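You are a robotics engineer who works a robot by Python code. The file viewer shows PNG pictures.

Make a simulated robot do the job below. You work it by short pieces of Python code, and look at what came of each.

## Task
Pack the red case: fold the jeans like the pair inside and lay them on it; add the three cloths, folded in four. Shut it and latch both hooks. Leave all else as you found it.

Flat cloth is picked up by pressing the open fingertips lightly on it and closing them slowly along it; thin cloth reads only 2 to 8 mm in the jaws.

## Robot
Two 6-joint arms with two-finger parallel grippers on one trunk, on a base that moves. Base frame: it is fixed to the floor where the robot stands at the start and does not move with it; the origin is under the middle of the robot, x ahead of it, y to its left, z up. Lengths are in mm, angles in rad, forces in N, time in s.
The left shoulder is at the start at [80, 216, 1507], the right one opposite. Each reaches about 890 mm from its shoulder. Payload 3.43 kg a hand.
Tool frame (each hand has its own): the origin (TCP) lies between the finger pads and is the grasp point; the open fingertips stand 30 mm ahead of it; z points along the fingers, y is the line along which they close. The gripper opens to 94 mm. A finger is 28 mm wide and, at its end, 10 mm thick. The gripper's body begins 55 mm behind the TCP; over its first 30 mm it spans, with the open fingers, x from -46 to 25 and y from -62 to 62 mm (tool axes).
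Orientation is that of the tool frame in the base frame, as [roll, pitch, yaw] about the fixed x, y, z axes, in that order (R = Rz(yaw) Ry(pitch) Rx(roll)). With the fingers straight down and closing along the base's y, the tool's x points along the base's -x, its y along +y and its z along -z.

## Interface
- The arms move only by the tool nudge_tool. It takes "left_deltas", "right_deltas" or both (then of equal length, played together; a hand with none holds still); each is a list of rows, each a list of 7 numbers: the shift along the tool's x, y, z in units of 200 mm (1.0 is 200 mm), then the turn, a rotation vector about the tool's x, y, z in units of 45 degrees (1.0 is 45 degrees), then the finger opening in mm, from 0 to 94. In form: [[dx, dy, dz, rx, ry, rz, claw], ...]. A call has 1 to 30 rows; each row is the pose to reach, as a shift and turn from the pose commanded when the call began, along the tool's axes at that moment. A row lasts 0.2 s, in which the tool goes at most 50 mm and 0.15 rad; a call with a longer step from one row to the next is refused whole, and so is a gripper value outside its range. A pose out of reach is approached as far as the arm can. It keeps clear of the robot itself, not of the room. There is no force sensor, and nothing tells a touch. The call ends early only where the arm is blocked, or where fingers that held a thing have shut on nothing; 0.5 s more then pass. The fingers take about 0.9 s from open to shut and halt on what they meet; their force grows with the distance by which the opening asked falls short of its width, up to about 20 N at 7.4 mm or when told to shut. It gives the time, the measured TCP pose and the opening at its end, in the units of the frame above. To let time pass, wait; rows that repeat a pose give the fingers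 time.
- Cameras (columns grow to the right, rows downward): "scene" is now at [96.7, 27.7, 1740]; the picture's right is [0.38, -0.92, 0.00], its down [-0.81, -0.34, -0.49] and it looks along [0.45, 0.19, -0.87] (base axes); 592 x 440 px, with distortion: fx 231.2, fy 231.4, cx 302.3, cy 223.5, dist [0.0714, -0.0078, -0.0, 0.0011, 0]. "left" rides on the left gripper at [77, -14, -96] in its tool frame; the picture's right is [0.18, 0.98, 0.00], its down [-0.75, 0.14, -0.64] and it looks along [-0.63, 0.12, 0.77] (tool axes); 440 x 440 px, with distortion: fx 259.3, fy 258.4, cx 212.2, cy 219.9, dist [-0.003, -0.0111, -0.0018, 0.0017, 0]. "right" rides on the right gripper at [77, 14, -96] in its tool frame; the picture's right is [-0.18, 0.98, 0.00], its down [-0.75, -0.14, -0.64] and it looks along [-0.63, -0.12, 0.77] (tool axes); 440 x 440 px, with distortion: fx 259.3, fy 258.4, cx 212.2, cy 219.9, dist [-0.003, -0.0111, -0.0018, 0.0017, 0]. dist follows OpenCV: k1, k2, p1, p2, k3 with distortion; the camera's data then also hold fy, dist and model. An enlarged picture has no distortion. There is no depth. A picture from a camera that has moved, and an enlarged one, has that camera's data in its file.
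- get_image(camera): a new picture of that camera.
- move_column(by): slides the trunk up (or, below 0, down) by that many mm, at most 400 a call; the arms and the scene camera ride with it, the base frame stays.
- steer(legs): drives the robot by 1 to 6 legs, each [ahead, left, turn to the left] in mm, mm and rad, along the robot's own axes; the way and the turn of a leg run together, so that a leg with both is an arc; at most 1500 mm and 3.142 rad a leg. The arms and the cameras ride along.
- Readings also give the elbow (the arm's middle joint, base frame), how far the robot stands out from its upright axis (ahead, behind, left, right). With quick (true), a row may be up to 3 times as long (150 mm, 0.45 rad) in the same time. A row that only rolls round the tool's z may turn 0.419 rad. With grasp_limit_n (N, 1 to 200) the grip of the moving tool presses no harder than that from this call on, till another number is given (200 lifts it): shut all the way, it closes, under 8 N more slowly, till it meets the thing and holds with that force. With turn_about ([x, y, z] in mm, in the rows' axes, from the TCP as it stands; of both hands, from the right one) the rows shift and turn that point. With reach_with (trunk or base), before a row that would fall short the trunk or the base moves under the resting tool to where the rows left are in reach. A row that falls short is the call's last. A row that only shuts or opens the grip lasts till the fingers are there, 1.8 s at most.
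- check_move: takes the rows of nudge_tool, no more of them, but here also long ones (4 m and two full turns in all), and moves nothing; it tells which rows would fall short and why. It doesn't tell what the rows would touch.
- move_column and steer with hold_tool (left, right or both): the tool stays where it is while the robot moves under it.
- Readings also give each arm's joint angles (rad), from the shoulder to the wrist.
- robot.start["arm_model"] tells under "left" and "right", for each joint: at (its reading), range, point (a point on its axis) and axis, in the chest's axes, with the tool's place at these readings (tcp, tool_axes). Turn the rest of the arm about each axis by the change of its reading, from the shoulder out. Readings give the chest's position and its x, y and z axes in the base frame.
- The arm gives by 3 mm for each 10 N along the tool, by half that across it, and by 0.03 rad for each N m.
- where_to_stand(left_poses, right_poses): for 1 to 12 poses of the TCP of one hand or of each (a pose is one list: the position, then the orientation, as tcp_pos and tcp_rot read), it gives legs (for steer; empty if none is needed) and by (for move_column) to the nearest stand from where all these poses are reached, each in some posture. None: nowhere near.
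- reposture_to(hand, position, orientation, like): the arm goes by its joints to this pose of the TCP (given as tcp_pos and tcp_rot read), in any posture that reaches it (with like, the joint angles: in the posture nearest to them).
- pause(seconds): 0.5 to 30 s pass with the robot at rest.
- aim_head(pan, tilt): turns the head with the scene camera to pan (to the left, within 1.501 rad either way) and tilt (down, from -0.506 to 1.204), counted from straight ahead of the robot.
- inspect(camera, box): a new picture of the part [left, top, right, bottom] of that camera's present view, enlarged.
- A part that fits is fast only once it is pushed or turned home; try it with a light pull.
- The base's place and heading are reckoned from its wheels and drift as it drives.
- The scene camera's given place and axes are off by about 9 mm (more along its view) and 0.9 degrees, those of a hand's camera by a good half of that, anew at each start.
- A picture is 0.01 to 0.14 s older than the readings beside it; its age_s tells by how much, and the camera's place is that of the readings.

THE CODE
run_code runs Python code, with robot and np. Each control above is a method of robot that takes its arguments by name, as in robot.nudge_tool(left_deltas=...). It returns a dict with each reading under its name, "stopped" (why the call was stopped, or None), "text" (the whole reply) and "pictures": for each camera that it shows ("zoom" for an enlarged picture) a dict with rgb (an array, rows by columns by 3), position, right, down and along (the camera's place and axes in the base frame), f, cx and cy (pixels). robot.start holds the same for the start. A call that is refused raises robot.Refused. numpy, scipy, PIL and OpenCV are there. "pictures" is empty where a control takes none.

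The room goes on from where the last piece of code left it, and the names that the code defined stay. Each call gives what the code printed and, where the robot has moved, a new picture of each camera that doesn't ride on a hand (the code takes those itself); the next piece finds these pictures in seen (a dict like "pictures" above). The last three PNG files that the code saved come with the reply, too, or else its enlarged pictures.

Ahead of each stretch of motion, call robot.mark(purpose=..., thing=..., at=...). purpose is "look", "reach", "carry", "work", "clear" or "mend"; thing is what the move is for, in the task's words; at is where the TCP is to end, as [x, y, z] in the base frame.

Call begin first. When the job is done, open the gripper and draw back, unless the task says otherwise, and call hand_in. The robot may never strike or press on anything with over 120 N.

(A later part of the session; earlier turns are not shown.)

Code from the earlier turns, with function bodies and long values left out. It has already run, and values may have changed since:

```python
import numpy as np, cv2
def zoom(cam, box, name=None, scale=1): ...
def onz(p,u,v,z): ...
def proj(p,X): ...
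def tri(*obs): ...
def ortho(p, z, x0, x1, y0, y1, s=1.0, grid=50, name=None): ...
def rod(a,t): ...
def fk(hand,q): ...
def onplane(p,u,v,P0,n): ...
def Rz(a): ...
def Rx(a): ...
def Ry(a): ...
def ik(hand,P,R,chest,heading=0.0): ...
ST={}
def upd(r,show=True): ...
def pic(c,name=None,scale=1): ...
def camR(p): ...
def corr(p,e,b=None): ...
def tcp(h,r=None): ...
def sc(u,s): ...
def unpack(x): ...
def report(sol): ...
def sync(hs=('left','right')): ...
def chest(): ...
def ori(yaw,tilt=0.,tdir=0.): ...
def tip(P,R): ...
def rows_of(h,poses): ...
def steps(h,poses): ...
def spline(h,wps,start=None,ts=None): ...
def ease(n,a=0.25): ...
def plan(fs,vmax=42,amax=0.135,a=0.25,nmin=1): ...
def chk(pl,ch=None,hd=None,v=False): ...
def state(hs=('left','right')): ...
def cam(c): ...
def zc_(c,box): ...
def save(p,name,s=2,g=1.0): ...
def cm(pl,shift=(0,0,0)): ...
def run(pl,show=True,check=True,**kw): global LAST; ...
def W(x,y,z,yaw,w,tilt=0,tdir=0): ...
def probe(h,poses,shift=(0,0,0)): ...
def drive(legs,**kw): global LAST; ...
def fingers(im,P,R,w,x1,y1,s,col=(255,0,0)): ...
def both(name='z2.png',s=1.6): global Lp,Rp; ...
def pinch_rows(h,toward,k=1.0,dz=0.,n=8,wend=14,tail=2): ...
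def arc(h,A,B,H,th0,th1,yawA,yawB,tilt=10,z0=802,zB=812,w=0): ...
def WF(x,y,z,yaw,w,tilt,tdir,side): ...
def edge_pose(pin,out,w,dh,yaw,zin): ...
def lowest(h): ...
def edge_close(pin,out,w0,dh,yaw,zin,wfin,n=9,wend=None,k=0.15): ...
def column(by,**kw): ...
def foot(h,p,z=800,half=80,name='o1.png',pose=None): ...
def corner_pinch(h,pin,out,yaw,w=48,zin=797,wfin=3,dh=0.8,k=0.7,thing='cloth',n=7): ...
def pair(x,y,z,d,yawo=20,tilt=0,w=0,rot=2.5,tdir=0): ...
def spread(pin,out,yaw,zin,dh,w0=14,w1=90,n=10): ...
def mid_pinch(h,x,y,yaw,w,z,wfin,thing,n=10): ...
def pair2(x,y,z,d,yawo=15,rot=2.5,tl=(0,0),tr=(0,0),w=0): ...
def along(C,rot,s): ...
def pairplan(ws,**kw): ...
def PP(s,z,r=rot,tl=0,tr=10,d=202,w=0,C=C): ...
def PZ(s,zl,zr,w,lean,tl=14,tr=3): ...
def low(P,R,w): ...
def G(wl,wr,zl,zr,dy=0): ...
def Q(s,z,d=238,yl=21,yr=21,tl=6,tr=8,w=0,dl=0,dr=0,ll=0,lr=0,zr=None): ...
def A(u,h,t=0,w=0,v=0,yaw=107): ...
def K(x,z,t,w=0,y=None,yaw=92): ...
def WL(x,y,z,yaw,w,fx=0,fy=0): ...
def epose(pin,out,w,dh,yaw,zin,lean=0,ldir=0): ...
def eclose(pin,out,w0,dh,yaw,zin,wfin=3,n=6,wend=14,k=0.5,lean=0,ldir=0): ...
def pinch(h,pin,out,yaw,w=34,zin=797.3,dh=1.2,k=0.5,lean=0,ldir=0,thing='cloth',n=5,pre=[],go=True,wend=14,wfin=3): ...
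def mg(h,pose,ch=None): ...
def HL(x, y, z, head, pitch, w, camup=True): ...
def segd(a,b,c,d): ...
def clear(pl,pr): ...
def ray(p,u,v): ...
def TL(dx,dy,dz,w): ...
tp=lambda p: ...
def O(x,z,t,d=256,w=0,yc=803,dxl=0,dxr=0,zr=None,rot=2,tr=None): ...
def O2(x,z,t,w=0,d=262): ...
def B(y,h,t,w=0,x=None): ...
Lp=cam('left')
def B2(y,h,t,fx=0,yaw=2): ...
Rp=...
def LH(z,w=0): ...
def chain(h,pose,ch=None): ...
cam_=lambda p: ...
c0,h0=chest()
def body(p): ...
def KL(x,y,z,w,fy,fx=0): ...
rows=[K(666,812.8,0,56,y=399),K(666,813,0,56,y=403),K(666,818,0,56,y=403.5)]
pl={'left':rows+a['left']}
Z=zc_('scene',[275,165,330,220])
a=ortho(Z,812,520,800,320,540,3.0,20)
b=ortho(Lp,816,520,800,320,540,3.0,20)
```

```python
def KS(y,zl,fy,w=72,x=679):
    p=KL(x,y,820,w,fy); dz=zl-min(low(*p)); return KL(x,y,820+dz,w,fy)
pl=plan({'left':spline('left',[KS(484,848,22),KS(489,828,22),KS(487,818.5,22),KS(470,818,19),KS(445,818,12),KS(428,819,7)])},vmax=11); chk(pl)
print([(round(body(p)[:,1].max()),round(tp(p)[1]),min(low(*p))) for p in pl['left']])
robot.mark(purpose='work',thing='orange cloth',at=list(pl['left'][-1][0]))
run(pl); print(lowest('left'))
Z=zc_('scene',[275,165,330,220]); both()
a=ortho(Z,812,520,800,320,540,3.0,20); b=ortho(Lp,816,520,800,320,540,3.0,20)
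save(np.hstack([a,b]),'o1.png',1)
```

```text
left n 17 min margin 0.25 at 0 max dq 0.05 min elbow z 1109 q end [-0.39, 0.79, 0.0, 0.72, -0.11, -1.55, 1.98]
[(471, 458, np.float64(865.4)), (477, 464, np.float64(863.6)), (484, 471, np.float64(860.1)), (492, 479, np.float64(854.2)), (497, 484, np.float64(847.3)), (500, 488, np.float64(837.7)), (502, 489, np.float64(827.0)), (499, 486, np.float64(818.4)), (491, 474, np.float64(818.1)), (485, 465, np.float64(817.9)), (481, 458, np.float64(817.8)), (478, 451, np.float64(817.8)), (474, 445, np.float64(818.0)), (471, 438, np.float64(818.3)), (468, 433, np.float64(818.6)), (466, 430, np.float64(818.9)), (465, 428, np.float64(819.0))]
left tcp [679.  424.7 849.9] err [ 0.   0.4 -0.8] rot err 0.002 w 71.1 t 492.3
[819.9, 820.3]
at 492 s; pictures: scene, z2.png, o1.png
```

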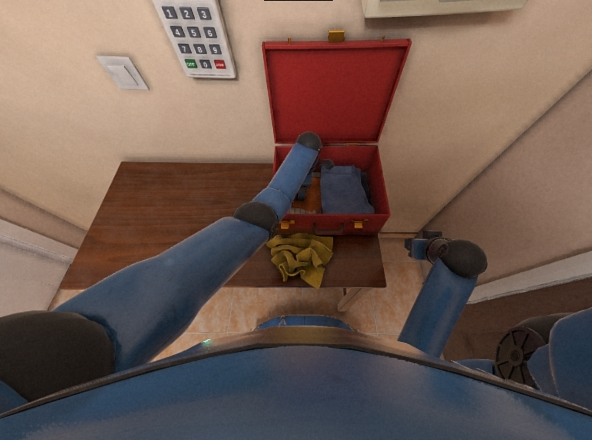

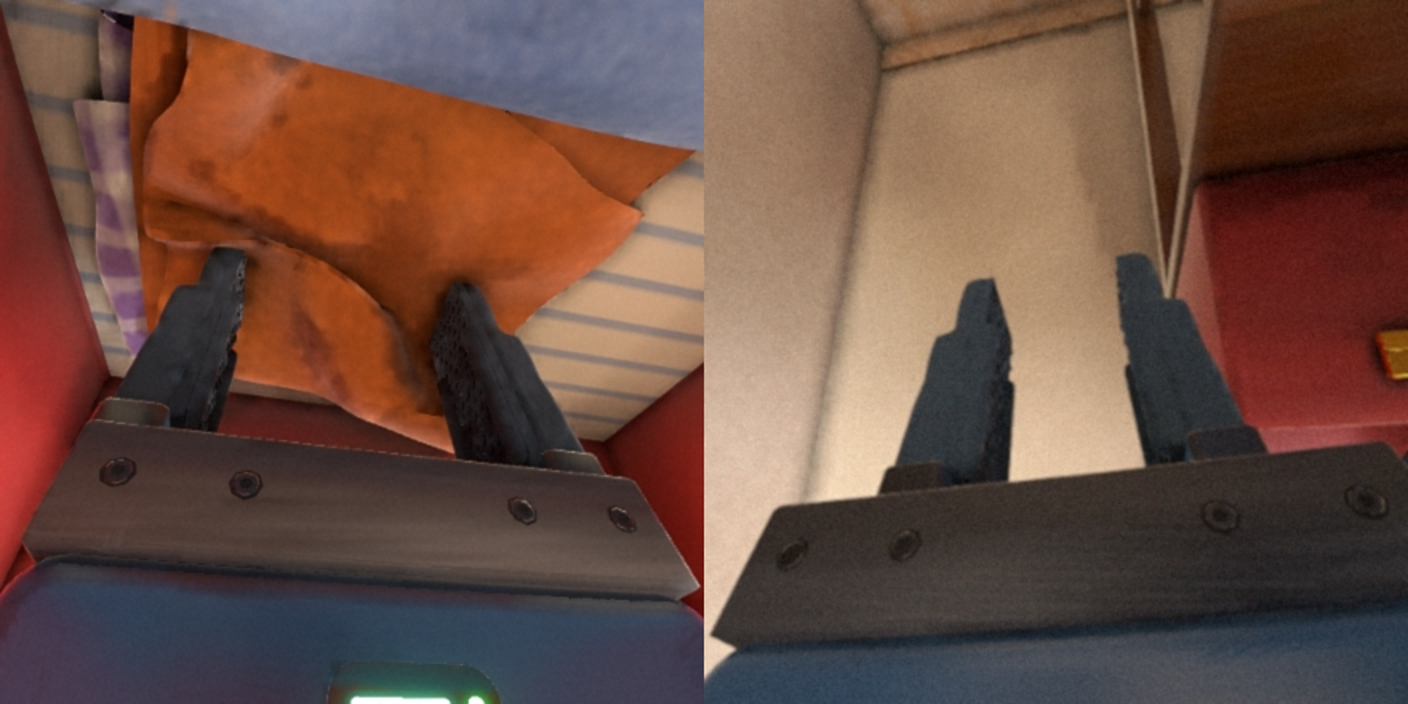

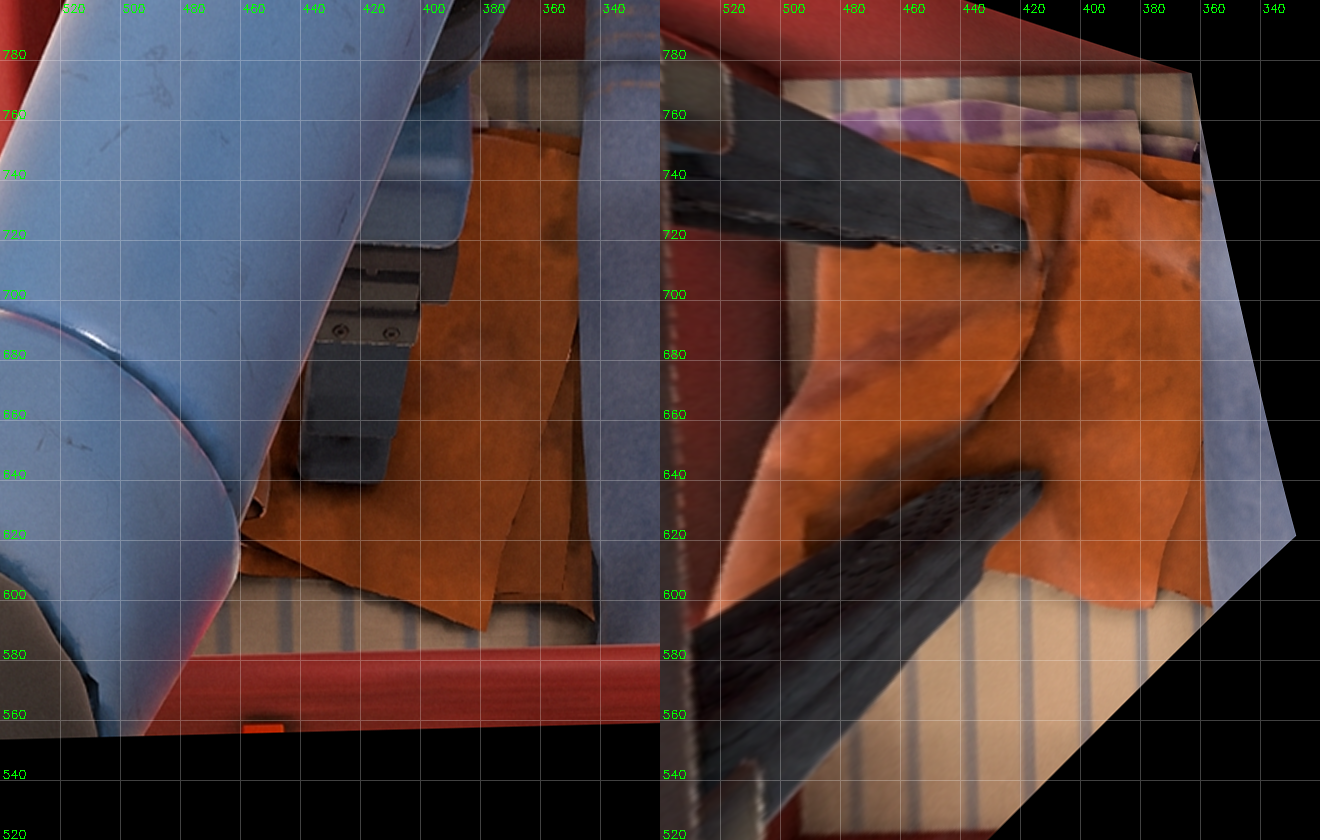

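```python
pl=plan({'left':spline('left',[KL(679,432,842,72,6),KL(672,440,905,72,4)])},vmax=28); chk(pl)
robot.mark(purpose='clear',thing='orange cloth',at=list(pl['left'][-1][0]))
run(pl)
Z=zc_('scene',[275,165,330,220]); both()
a=ortho(Z,812,520,800,320,540,3.0,20); b=ortho(Lp,818,520,800,320,540,3.0,20)
save(np.hstack([a,b]),'o1.png',1); LpA=Lp
```

```text
left n 4 min margin 0.15 at 3 max dq 0.12 min elbow z 1092 q end [-0.36, 0.72, 0.0, 1.12, -0.07, -1.86, 1.92]
left tcp [671.2 438.7 933.9] err [-0.8  0.8 -1. ] rot err 0.002 w 71.1 t 493.7
at 494 s; pictures: scene, z2.png, o1.png
```

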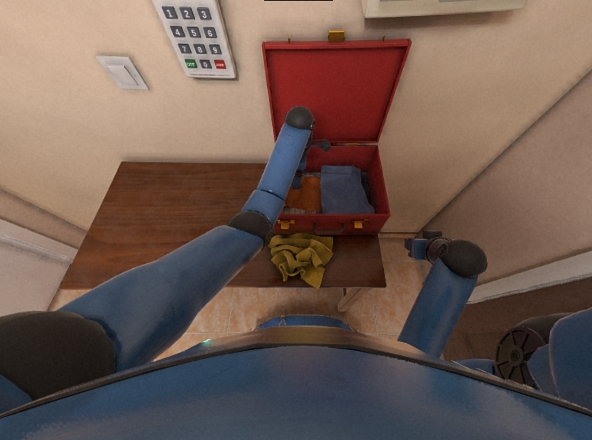

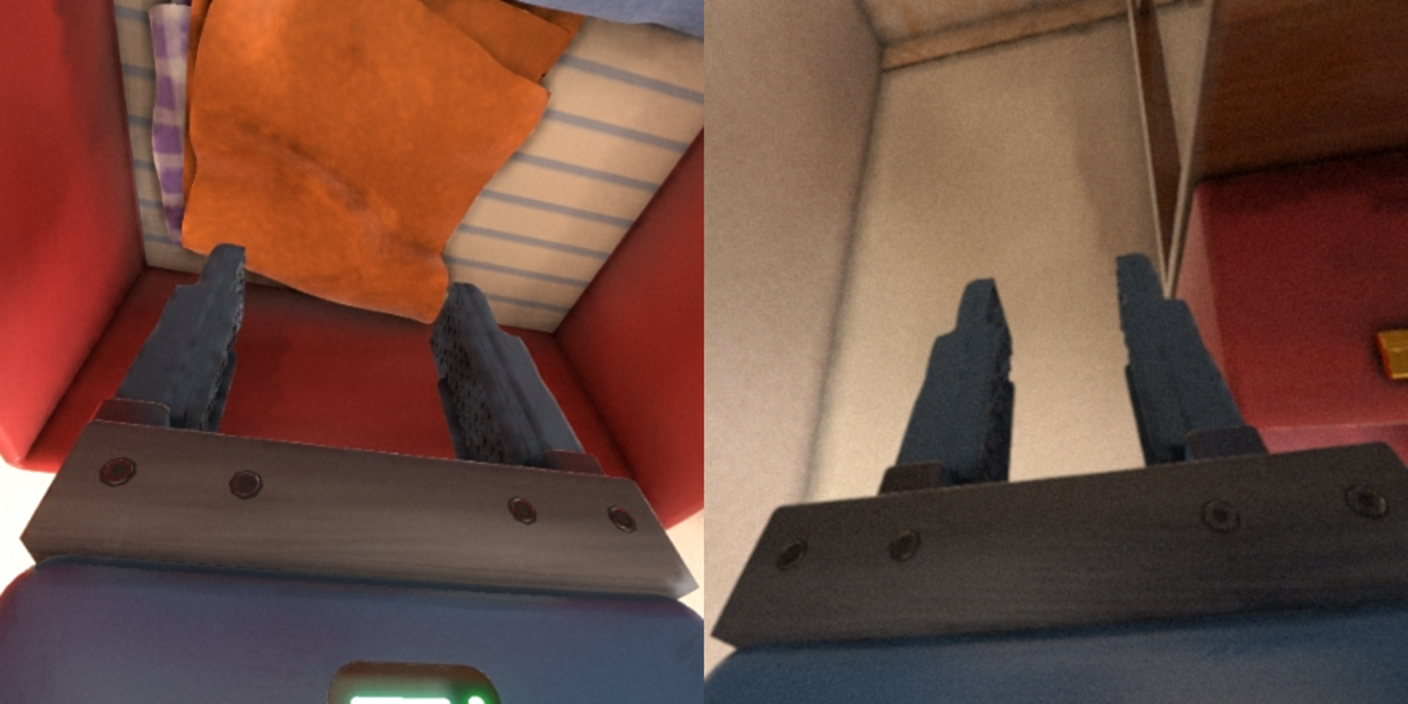

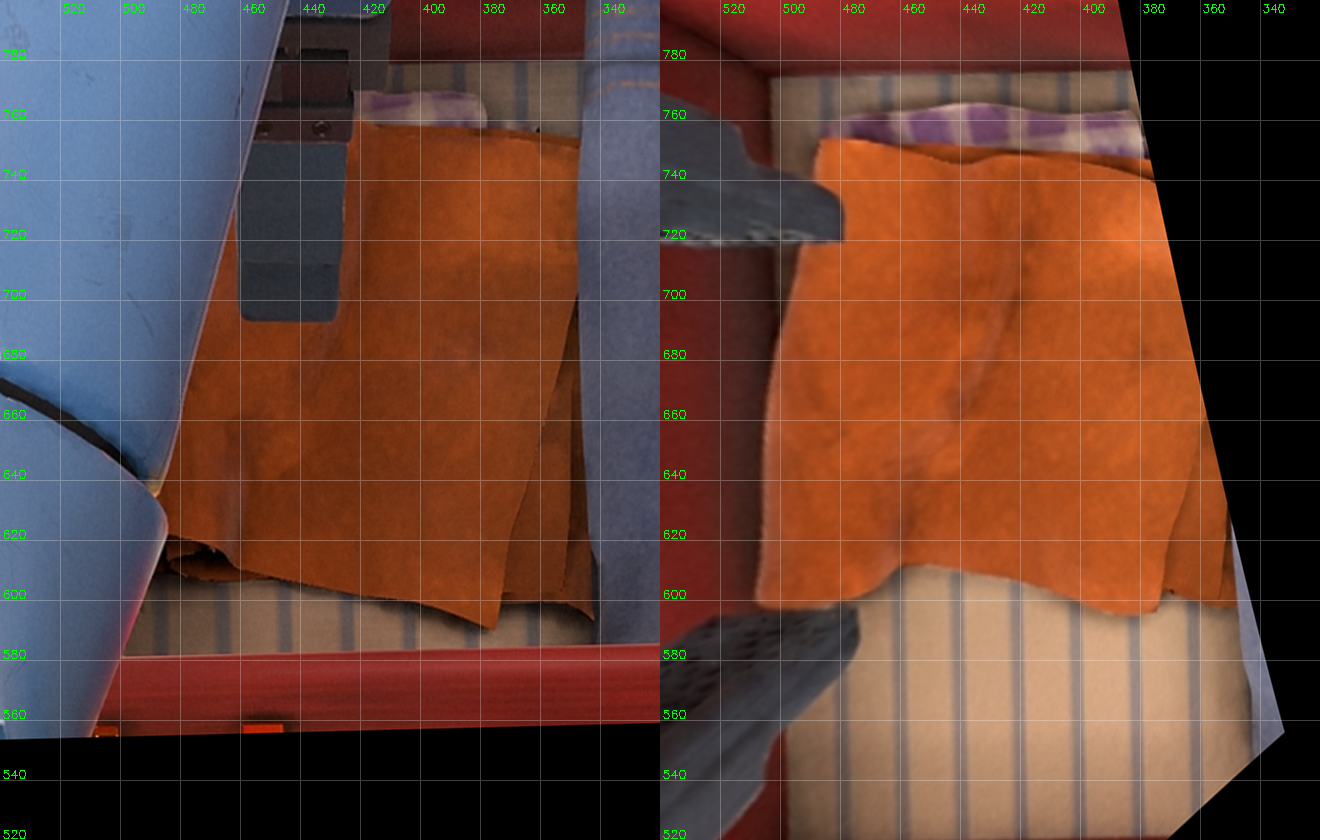

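```python
def KS(y,zl,fy,w=4,x=618):
    p=KL(x,y,820,w,fy); dz=zl-min(low(*p)); return KL(x,y,820+dz,w,fy)
pl=plan({'left':spline('left',[KS(478,856,19,w=10,x=626),KS(489,830,22)])},vmax=22)
st=pl['left'][-1]
seq=[KS(490,822,22),KS(489,815,22),KS(485,812.5,21.5),KS(479,812.5,20.5),KS(472,812.5,19),KS(465,812.5,17.5),KS(458,812.5,16),KS(453,813,15)]
pl['left']+=seq; chk(pl); print(steps('left',pl['left']))
print([(round(body(p)[:,1].max()),round(tp(p)[1]),min(low(*p))) for p in pl['left']])
robot.mark(purpose='work',thing='orange cloth',at=list(pl['left'][-1][0]))
run(pl); print(lowest('left'))
Z=zc_('scene',[275,165,330,220]); both()
a=ortho(Z,812,520,800,320,540,3.0,20); b=ortho(Lp,816,520,800,320,540,3.0,20)
save(np.hstack([a,b]),'o1.png',1)
```

```text
left n 14 min margin 0.11 at 1 max dq 0.07 min elbow z 1051 q end [-0.44, 0.56, 0.0, 1.09, -0.24, -1.76, 1.99]
(np.float64(20.721326451597154), 0.07196523744015061)
[(484, 445, np.float64(899.4)), (489, 456, np.float64(887.8)), (492, 467, np.float64(873.9)), (495, 477, np.float64(858.4)), (500, 485, np.float64(840.2)), (502, 489, np.float64(830.0)), (503, 490, np.float64(822.0)), (502, 489, np.float64(815.0)), (499, 485, np.float64(812.5)), (494, 479, np.float64(812.5)), (490, 472, np.float64(812.5)), (485, 465, np.float64(812.5)), (481, 458, np.float64(812.5)), (477, 453, np.float64(813.0))]
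left tcp [617.8 445.5 845.8] err [-0.2  0.3  0.1] rot err 0.003 w 4.2 t 496.9
[816.7, 816.8]
at 497 s; pictures: scene, z2.png, o1.png
```

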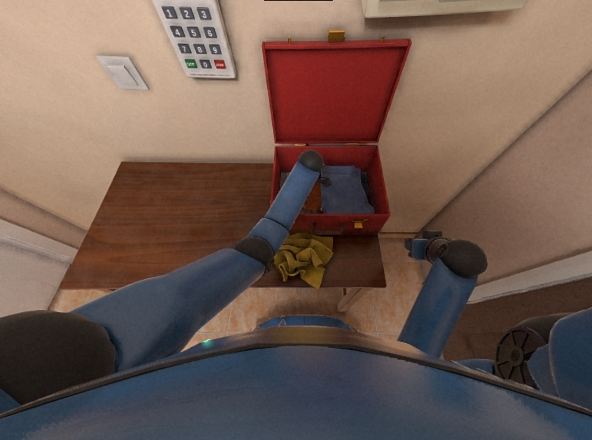

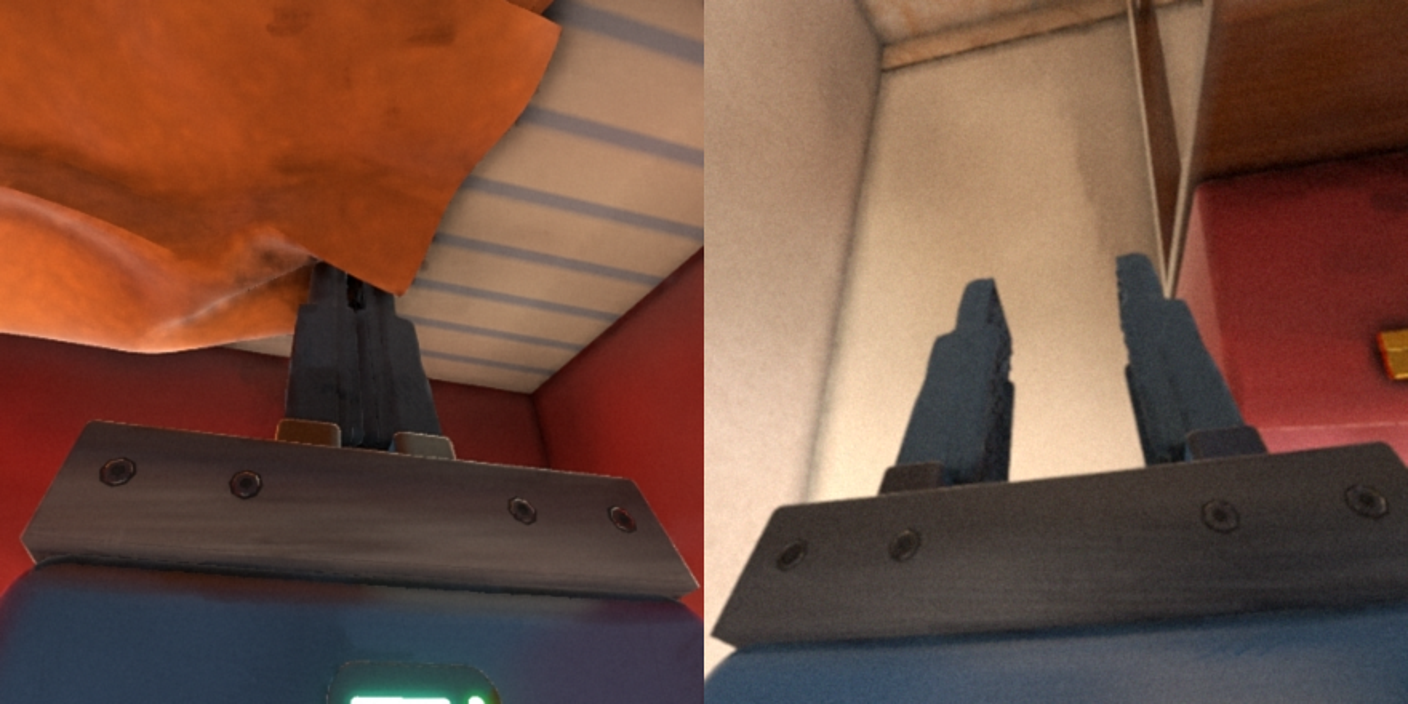

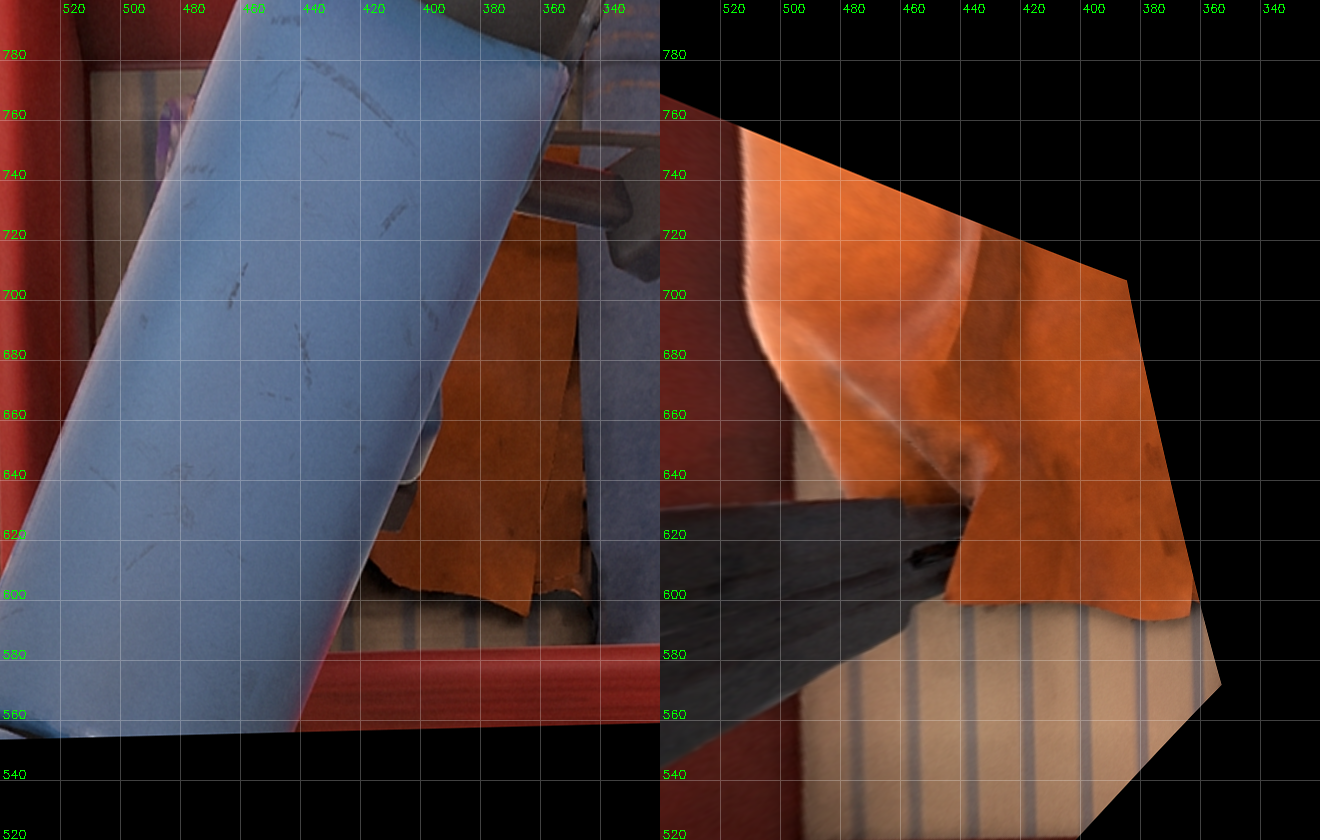

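```python
seq=[KS(458,812.8,15),KS(464,812.8,15),KS(468,813.5,15),KS(470,820,15)]
a=plan({'left':spline('left',[KL(622,464,850,14,12),KL(640,435,910,40,2,10)],start=seq[-1])},vmax=200,amax=1,nmin=5)
pl={'left':seq+a['left']}; chk(pl); print(steps('left',pl['left']))
robot.mark(purpose='clear',thing='orange cloth',at=list(pl['left'][-1][0]))
run(pl)
Z=zc_('scene',[275,165,330,220]); both()
a=ortho(Z,812,520,800,320,540,3.0,20); b=ortho(Lp,818,520,800,320,540,3.0,20)
save(np.hstack([a,b]),'o1.png',1); LpB=Lp
Y=zc_('scene',[255,222,345,295]); save(Y,'z.png',2)
```

```text
left n 9 min margin 0.14 at 6 max dq 0.1 min elbow z 1043 q end [-0.4, 0.51, 0.0, 1.49, -0.1, -1.85, 1.94]
(np.float64(23.622095285189467), 0.082368879959419)
left tcp [634.4 434.6 939.4] err [-0.4  0.6 -0.1] rot err 0.007 w 39.5 t 499.1
at 499 s; pictures: scene, z2.png, o1.png, z.png
```

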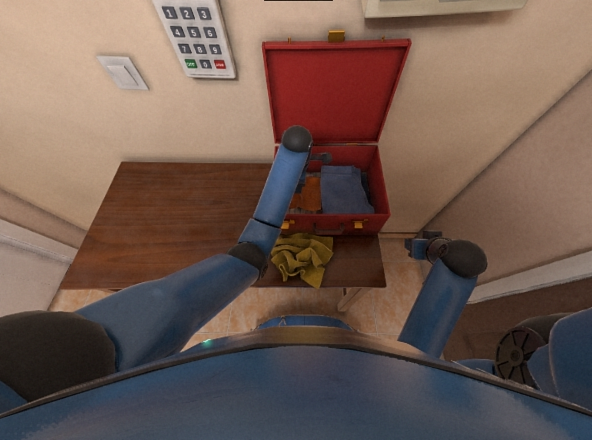

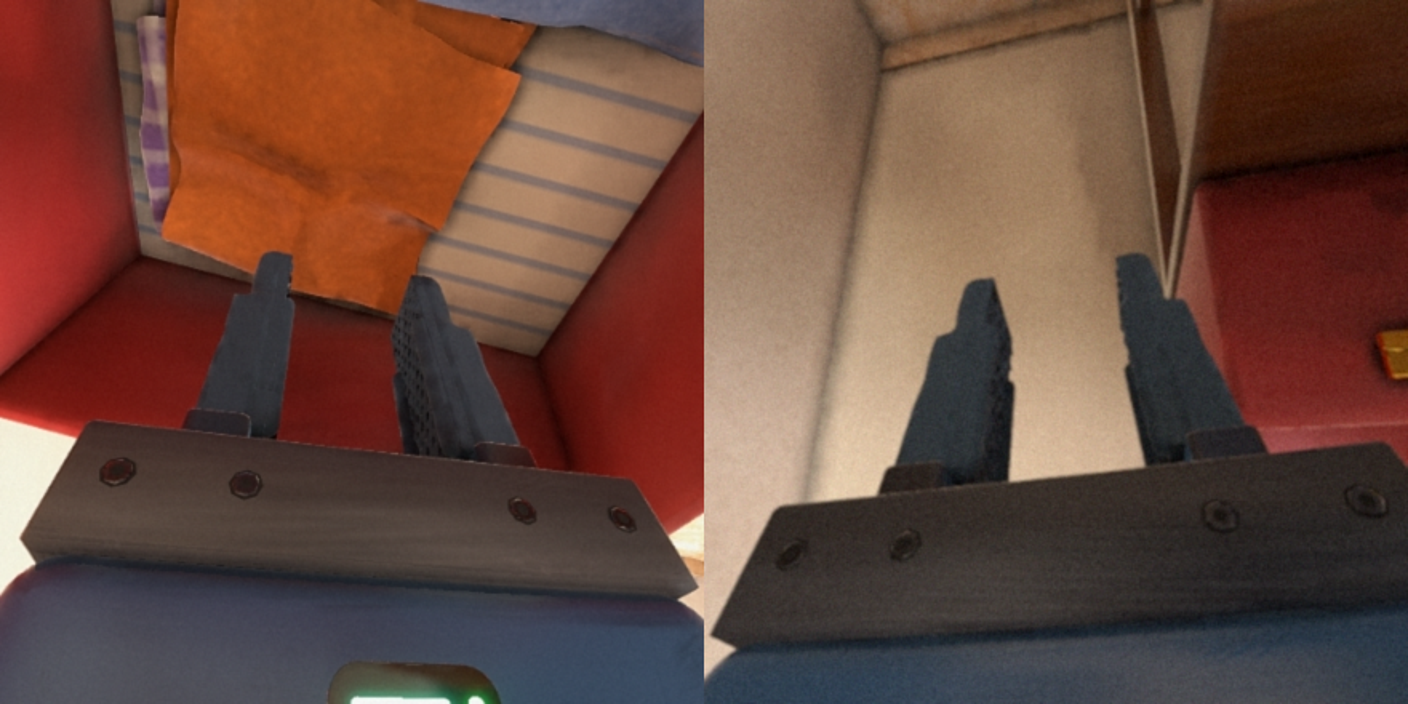

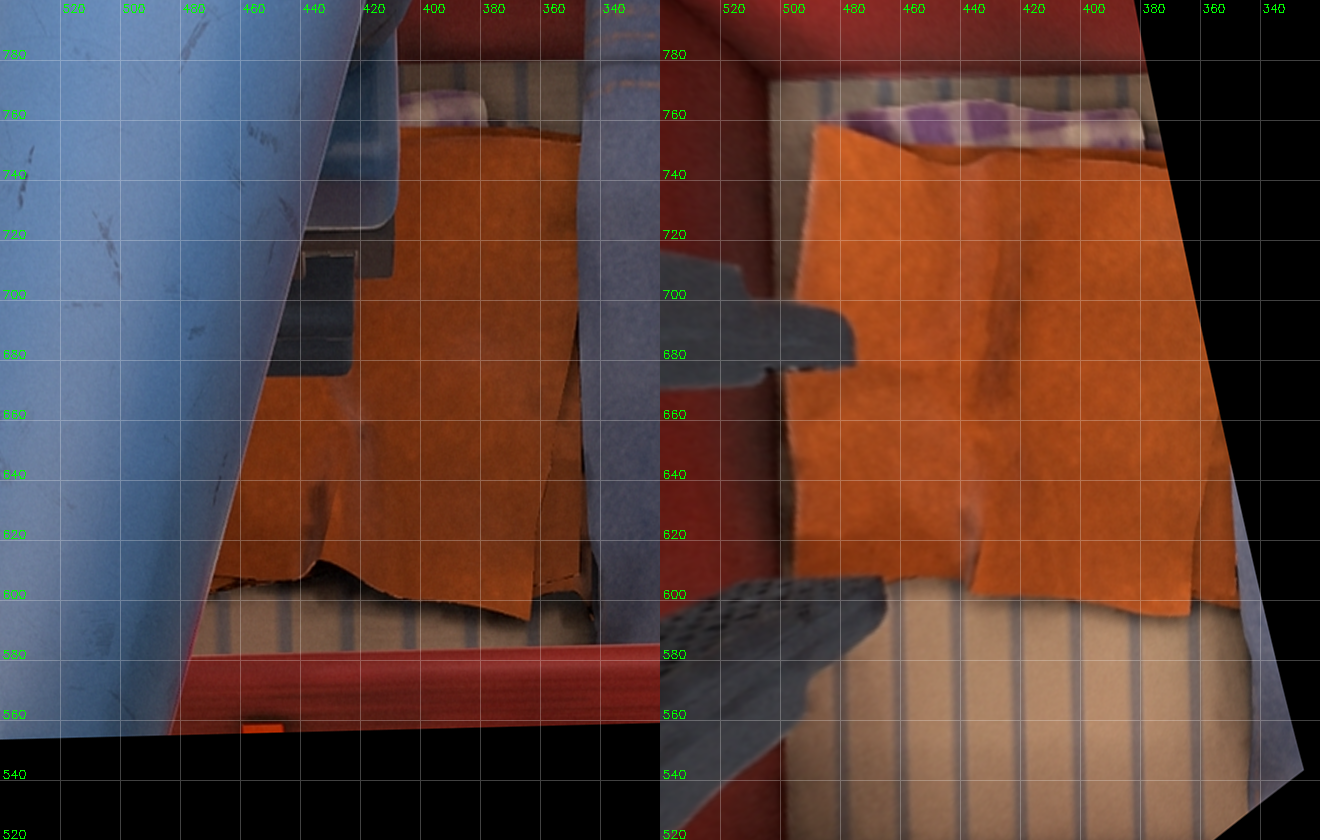

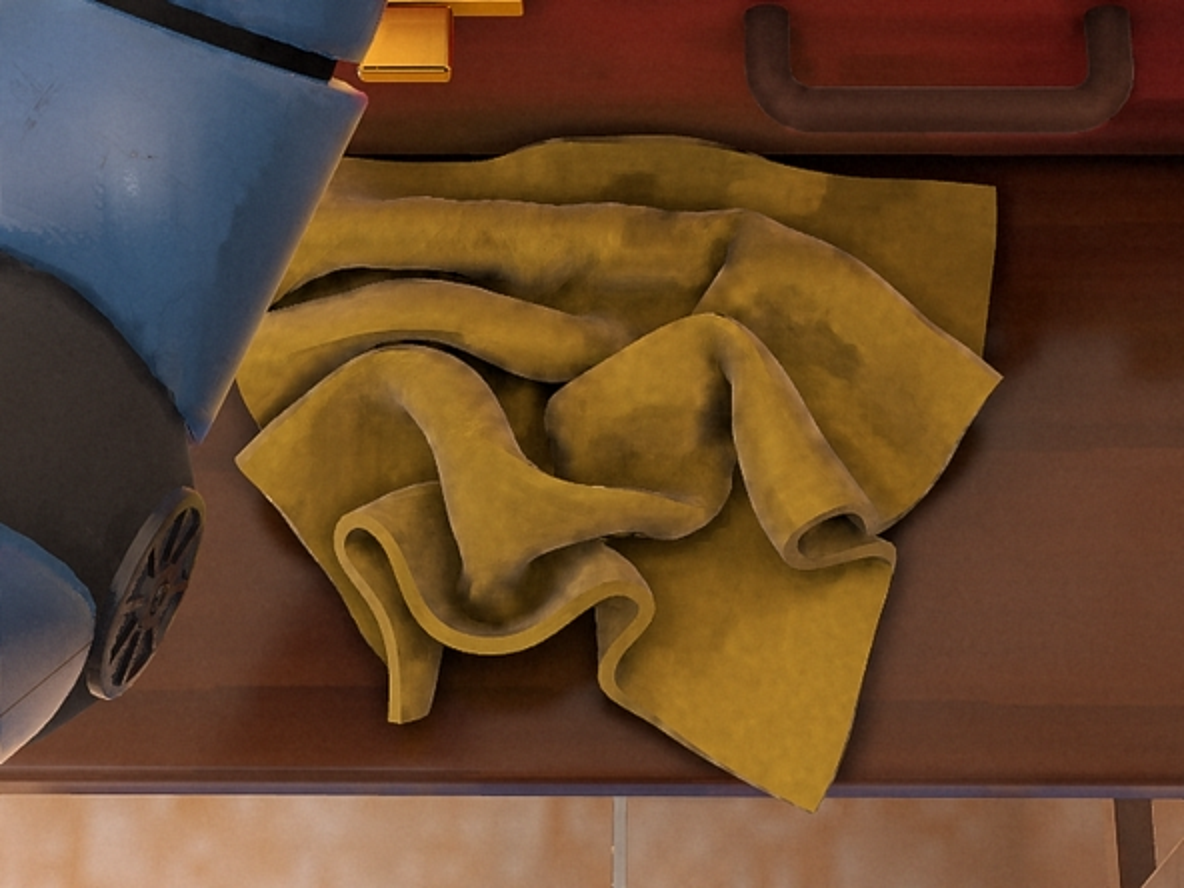

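```python
Y1=Y
print('FR corner',onz(Y,818/2,810/2,803),'edge pt',onz(Y,605/2,690/2,804),'right edge pt',onz(Y,888/2,570/2,804))
for z in(815,825,835): print(z,'FL corner',onz(Y,395/2,722/2,z),'flap back',onz(Y,345/2,545/2,z+8))
print('flap foot',onz(Y,432/2,714/2,800),onz(Y,441/2,650/2,800))
print('table edge',onz(Y,100/2,768/2,800),onz(Y,1100/2,772/2,800))
ortho(Y,804,280,520,280,580,3.5,20,'o1.png')
for cz in(1441,1500):
    ch=np.array([47.4,396.5,cz])
    for h,p in[('left',W(335,468,803,10,30)),('left',W(335,468,803,10,30,12,0)),('left',W(380,560,900,-60,0,10,0)),('right',W(325,372,800,-120,30)),('right',W(325,372,800,60,30)),('right',W(325,372,800,-90,30))]:
        s=ik(h,p[0],p[1],ch,h0); print(cz,h,np.round(tp(p)),[(round(t[1],2),np.round(t[0],2).tolist(),np.round(t[2]).tolist()) for t in s[:1]])
print(ST['right_joint angles'],ST['left_joint angles'])
```

```text
FR corner [312.8 356.6 803. ] edge pt [342.9 413.7 804. ] right edge pt [377.9 337.1 804. ]
815 FL corner [330.2 468.7 815. ] flap back [375.4 484.4 823. ]
825 FL corner [327.9 467.8 825. ] flap back [372.4 483.3 833. ]
835 FL corner [325.5 466.9 835. ] flap back [369.4 482.2 843. ]
flap foot [336.2 460.2 800. ] [353.6 458.8 800. ]
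table edge [319.4 548.1 800. ] [325.4 281.2 800. ]
1441 left [335. 468. 803.] [(np.float64(0.46), [-0.62, -0.26, 0.0, 1.81, 0.0, -1.55, 0.77], [74.0, 647.0, 1082.0])]
1441 left [335. 468. 803.] [(np.float64(0.65), [-0.75, -0.37, 0.0, 1.87, -0.14, -1.35, 0.92], [51.0, 677.0, 1089.0])]
1441 left [380. 560. 900.] [(np.float64(0.36), [-0.27, -0.36, 0.0, 2.18, -0.04, -1.65, -0.81], [32.0, 636.0, 1089.0])]
1441 right [325. 372. 800.] [(np.float64(0.13), [-0.75, -0.23, 0.0, 1.78, -0.0, -1.55, 2.87], [99.0, 150.0, 1080.0])]
1441 right [325. 372. 800.] [(np.float64(0.46), [-0.75, -0.23, 0.0, 1.78, -0.0, -1.55, -0.27], [99.0, 150.0, 1080.0])]
1441 right [325. 372. 800.] [(np.float64(0.46), [-0.75, -0.23, 0.0, 1.78, -0.0, -1.55, 2.35], [99.0, 150.0, 1080.0])]
1500 left [335. 468. 803.] [(np.float64(0.64), [-0.62, -0.23, 0.0, 1.59, 0.0, -1.37, 0.77], [85.0, 639.0, 1139.0])]
1500 left [335. 468. 803.] [(np.float64(0.83), [-0.75, -0.32, 0.0, 1.65, -0.15, -1.18, 0.95], [62.0, 667.0, 1145.0])]
1500 left [380. 560. 900.] [(np.float64(0.54), [-0.27, -0.37, 0.0, 2.0, -0.04, -1.46, -0.8], [29.0, 637.0, 1149.0])]
1500 right [325. 372. 800.] [(np.float64(0.13), [-0.75, -0.19, 0.0, 1.55, -0.0, -1.36, 2.87], [109.0, 160.0, 1137.0])]
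1500 right [325. 372. 800.] [(np.float64(0.65), [-0.75, -0.19, 0.0, 1.55, -0.0, -1.36, -0.27], [109.0, 160.0, 1137.0])]
1500 right [325. 372. 800.] [(np.float64(0.65), [-0.75, -0.19, 0.0, 1.55, -0.0, -1.36, 2.35], [109.0, 160.0, 1137.0])]
[0.463, -0.354, 0.0, 2.443, 0.131, -1.581, -0.396] [-0.396, 0.508, 0.0, 1.494, -0.098, -1.854, 1.939]
at 499 s; pictures: o1.png
```

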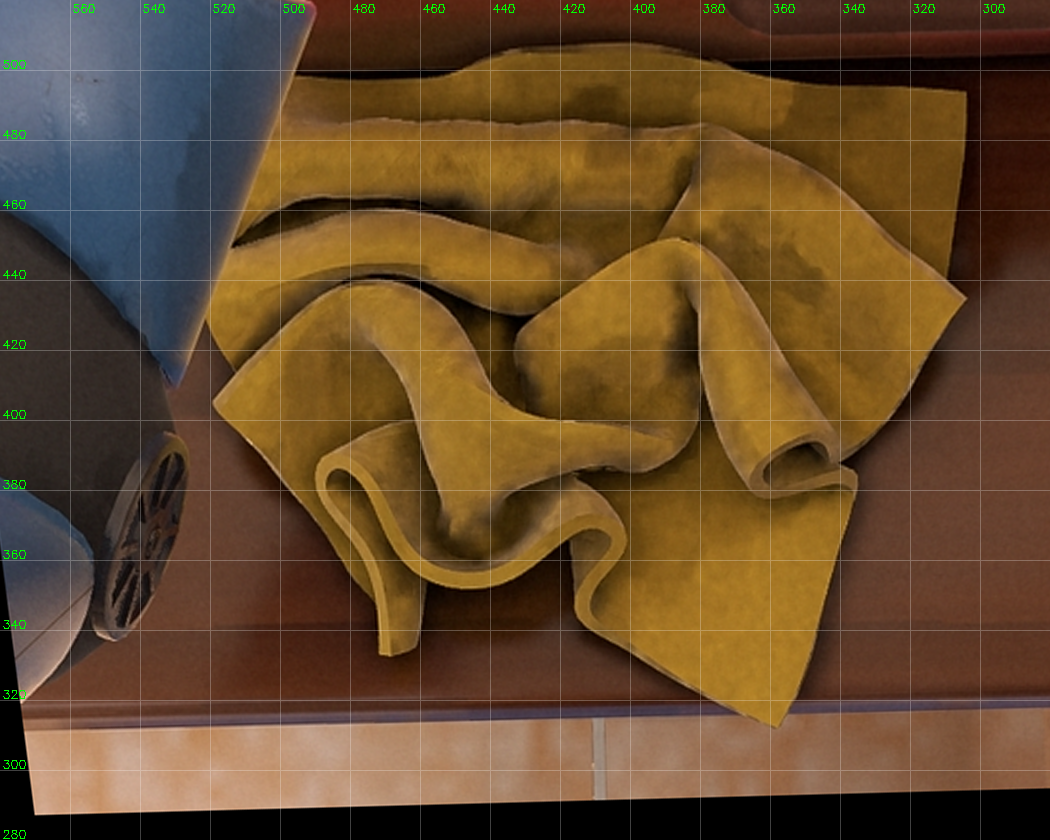

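```python
robot.mark(purpose='clear',thing='orange cloth',at=[634,435,1039])
column(100); c0,h0=chest()
ws=[{'left':W(520,450,1012,62,38,14,0),'right':W(410,130,1000,15,40,22,0)},
    {'left':W(390,466,965,28,36,6,0),'right':W(370,215,955,42,40,8,0)},
    {'left':W(334,468,880,8,34,0,0),'right':W(338,270,915,58,40,0,0)}]
pl=pairplan(ws,vmax=42); chk(pl); print([clear(a,b)[0] for a,b in zip(pl['left'],pl['right'])])
robot.mark(purpose='reach',thing='yellow cloth',at=list(pl['left'][-1][0]))
run(pl)
both(); Z=zc_('scene',[275,165,375,245]); save(Z,'z.png',2)
a=ortho(Lp,822,280,440,380,540,4,20); b=ortho(Rp,803,270,430,290,450,4,20); save(np.hstack([a,b]),'o1.png',1)
```

```text
t 500.9 stopped: None
  left [634.7, 434.4, 1038.9] [-2.971, 0.028, -1.538] w 39.5 q [-0.396, 0.51, 0.0, 1.491, -0.098, -1.854, 1.941]
  right [417.8, 79.1, 1035.6] [-3.046, 0.515, -3.122] w 38.8 q [0.461, -0.354, 0.0, 2.443, 0.129, -1.581, -0.394]
  base [48.1, 396.1, 0.027] chest [47.5, 396.6, 1440.8]
left n 14 min margin -0.0 at 6 max dq 0.13 min elbow z 1077 q end [-0.63, -0.27, 0.0, 2.06, -0.0, -1.79, 0.74]
right n 14 min margin 0.1 at 3 max dq 0.1 min elbow z 1088 q end [-0.38, -0.35, 0.0, 2.23, -0.0, -1.88, -0.61]
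[395, 394, 380, 361, 343, 324, 305, 285, 266, 247, 229, 214, 203, 198]
left tcp [333.9 467.  909.3] err [-0.1 -1.  -0.7] rot err 0.004 w 33.8 t 504.1
right tcp [337.6 270.5 945. ] err [-0.4  0.5  0. ] rot err 0.007 w 38.8 t 504.1
at 504 s; pictures: scene, z2.png, z.png, o1.png
```

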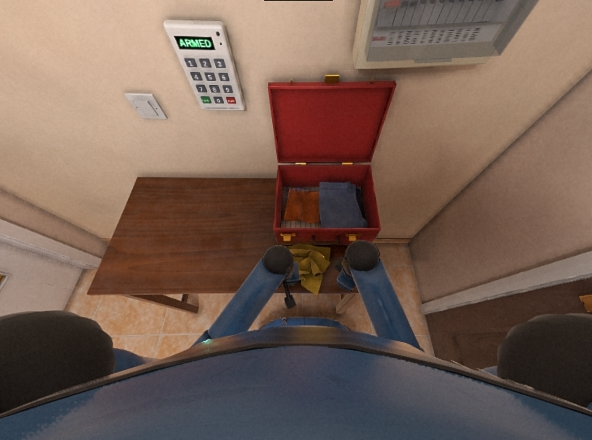

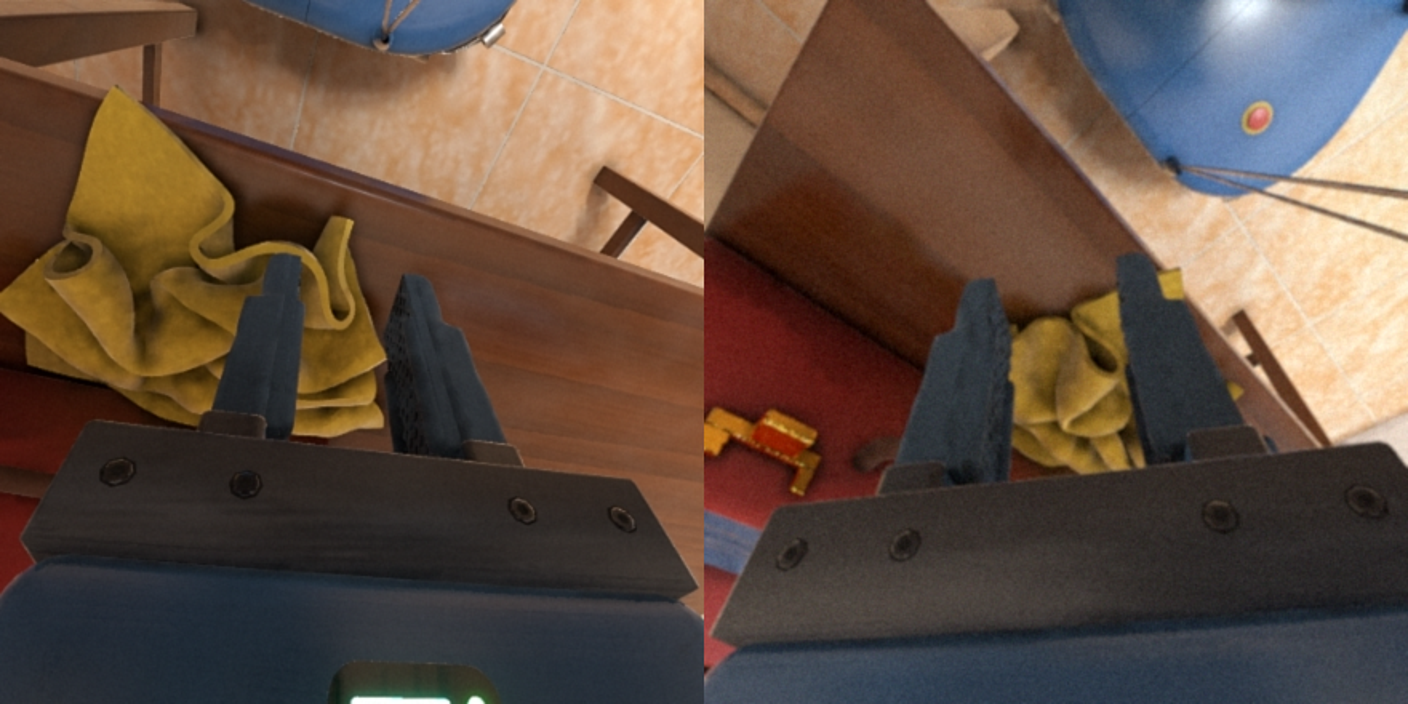

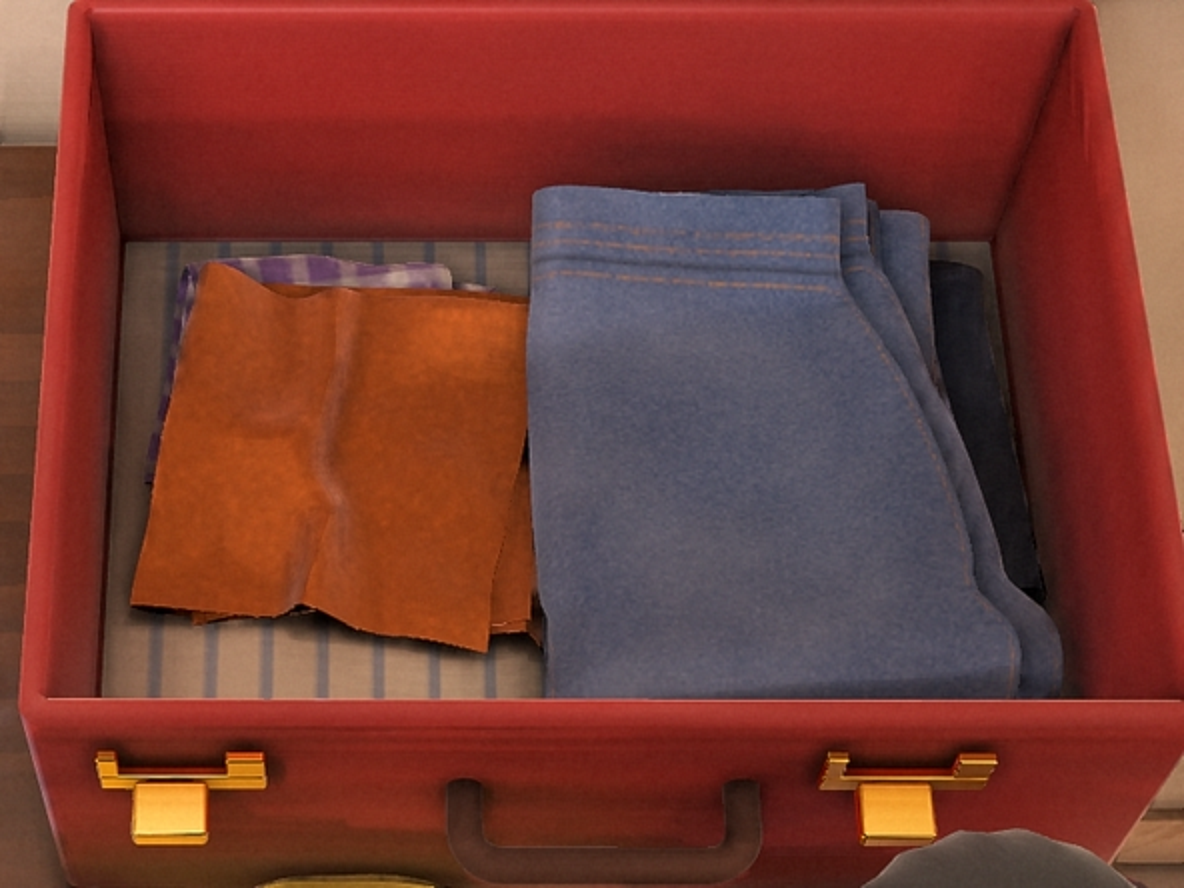

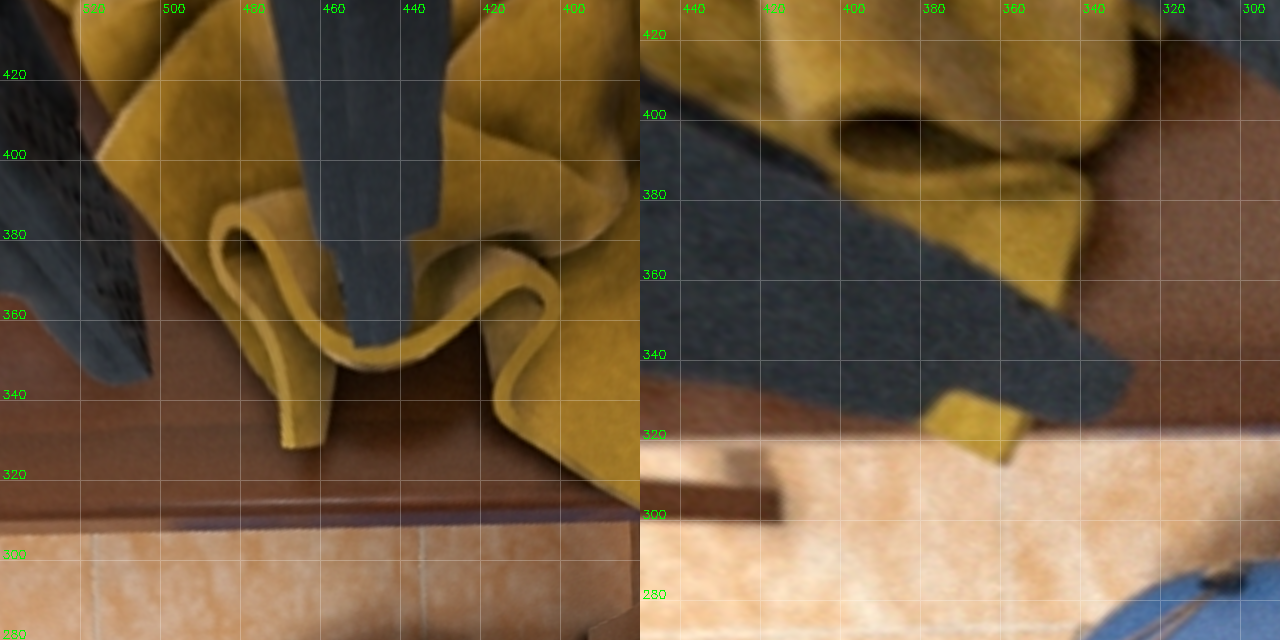

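```python
pl=plan({'left':spline('left',[W(334.5,465.5,830,6,34),W(334.5,465,802.5,6,34)])},vmax=24)
pl['left']+=[W(334.5,465,802.5,6,18),W(334.5,465,802.5,6,0)]
chk(pl)
robot.mark(purpose='reach',thing='yellow cloth',at=list(pl['left'][-1][0]))
run(pl); print(lowest('left'))
both(); save(zc_('left',[140,90,300,250]),'z.png',1.6)
def scoop(pin,head,tilt,w,z,yaw):
    # pose by the inner (on-cloth) finger's inner tip edge; fingers lean toward `head`
    return WF(pin[0],pin[1],z,yaw,w,tilt,head,[np.cos(np.radians(head)),np.sin(np.radians(head)),0])
for t in(28,22):
    p=scoop((342.7,361.7),-15,t,35,802.5,75); print(t,mg('right',p),low(*p)); cm({'right':[p]})
```

```text
left n 6 min margin 0.26 at 0 max dq 0.08 min elbow z 1081 q end [-0.64, -0.26, 0.0, 1.81, 0.0, -1.55, 0.72]
left tcp [335.1 463.2 834. ] err [ 0.6 -1.8  1.5] rot err 0.011 w 8.4 t 507.2
[803.9, 804.0]
28 (0.63, [-1.15, -0.32, 0.0, 1.74, -0.49, -1.38, -0.05], [102.0, 110.0, 1085.0]) [np.float64(802.5), np.float64(781.4)]
check: right hand would fall short: row 1 (row 1: the arm would meet the robot's body; short by 15.0 mm and 0.052 rad; no clear posture reaches the last pose from here; it does with the base 0.0 mm ahead and 100.0 to the left; it does with the tool turned by [0.07, 0.244, 0.0] rad about the base axes; with reach_with the robot looks for a place from which the rows are in reach)
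22 (0.62, [-1.06, -0.32, 0.0, 1.78, -0.38, -1.38, -0.17], [95.0, 114.0, 1085.0]) [np.float64(802.5), np.float64(785.6)]
check: every row is in reach
at 507 s; pictures: scene, z2.png, z.png
```

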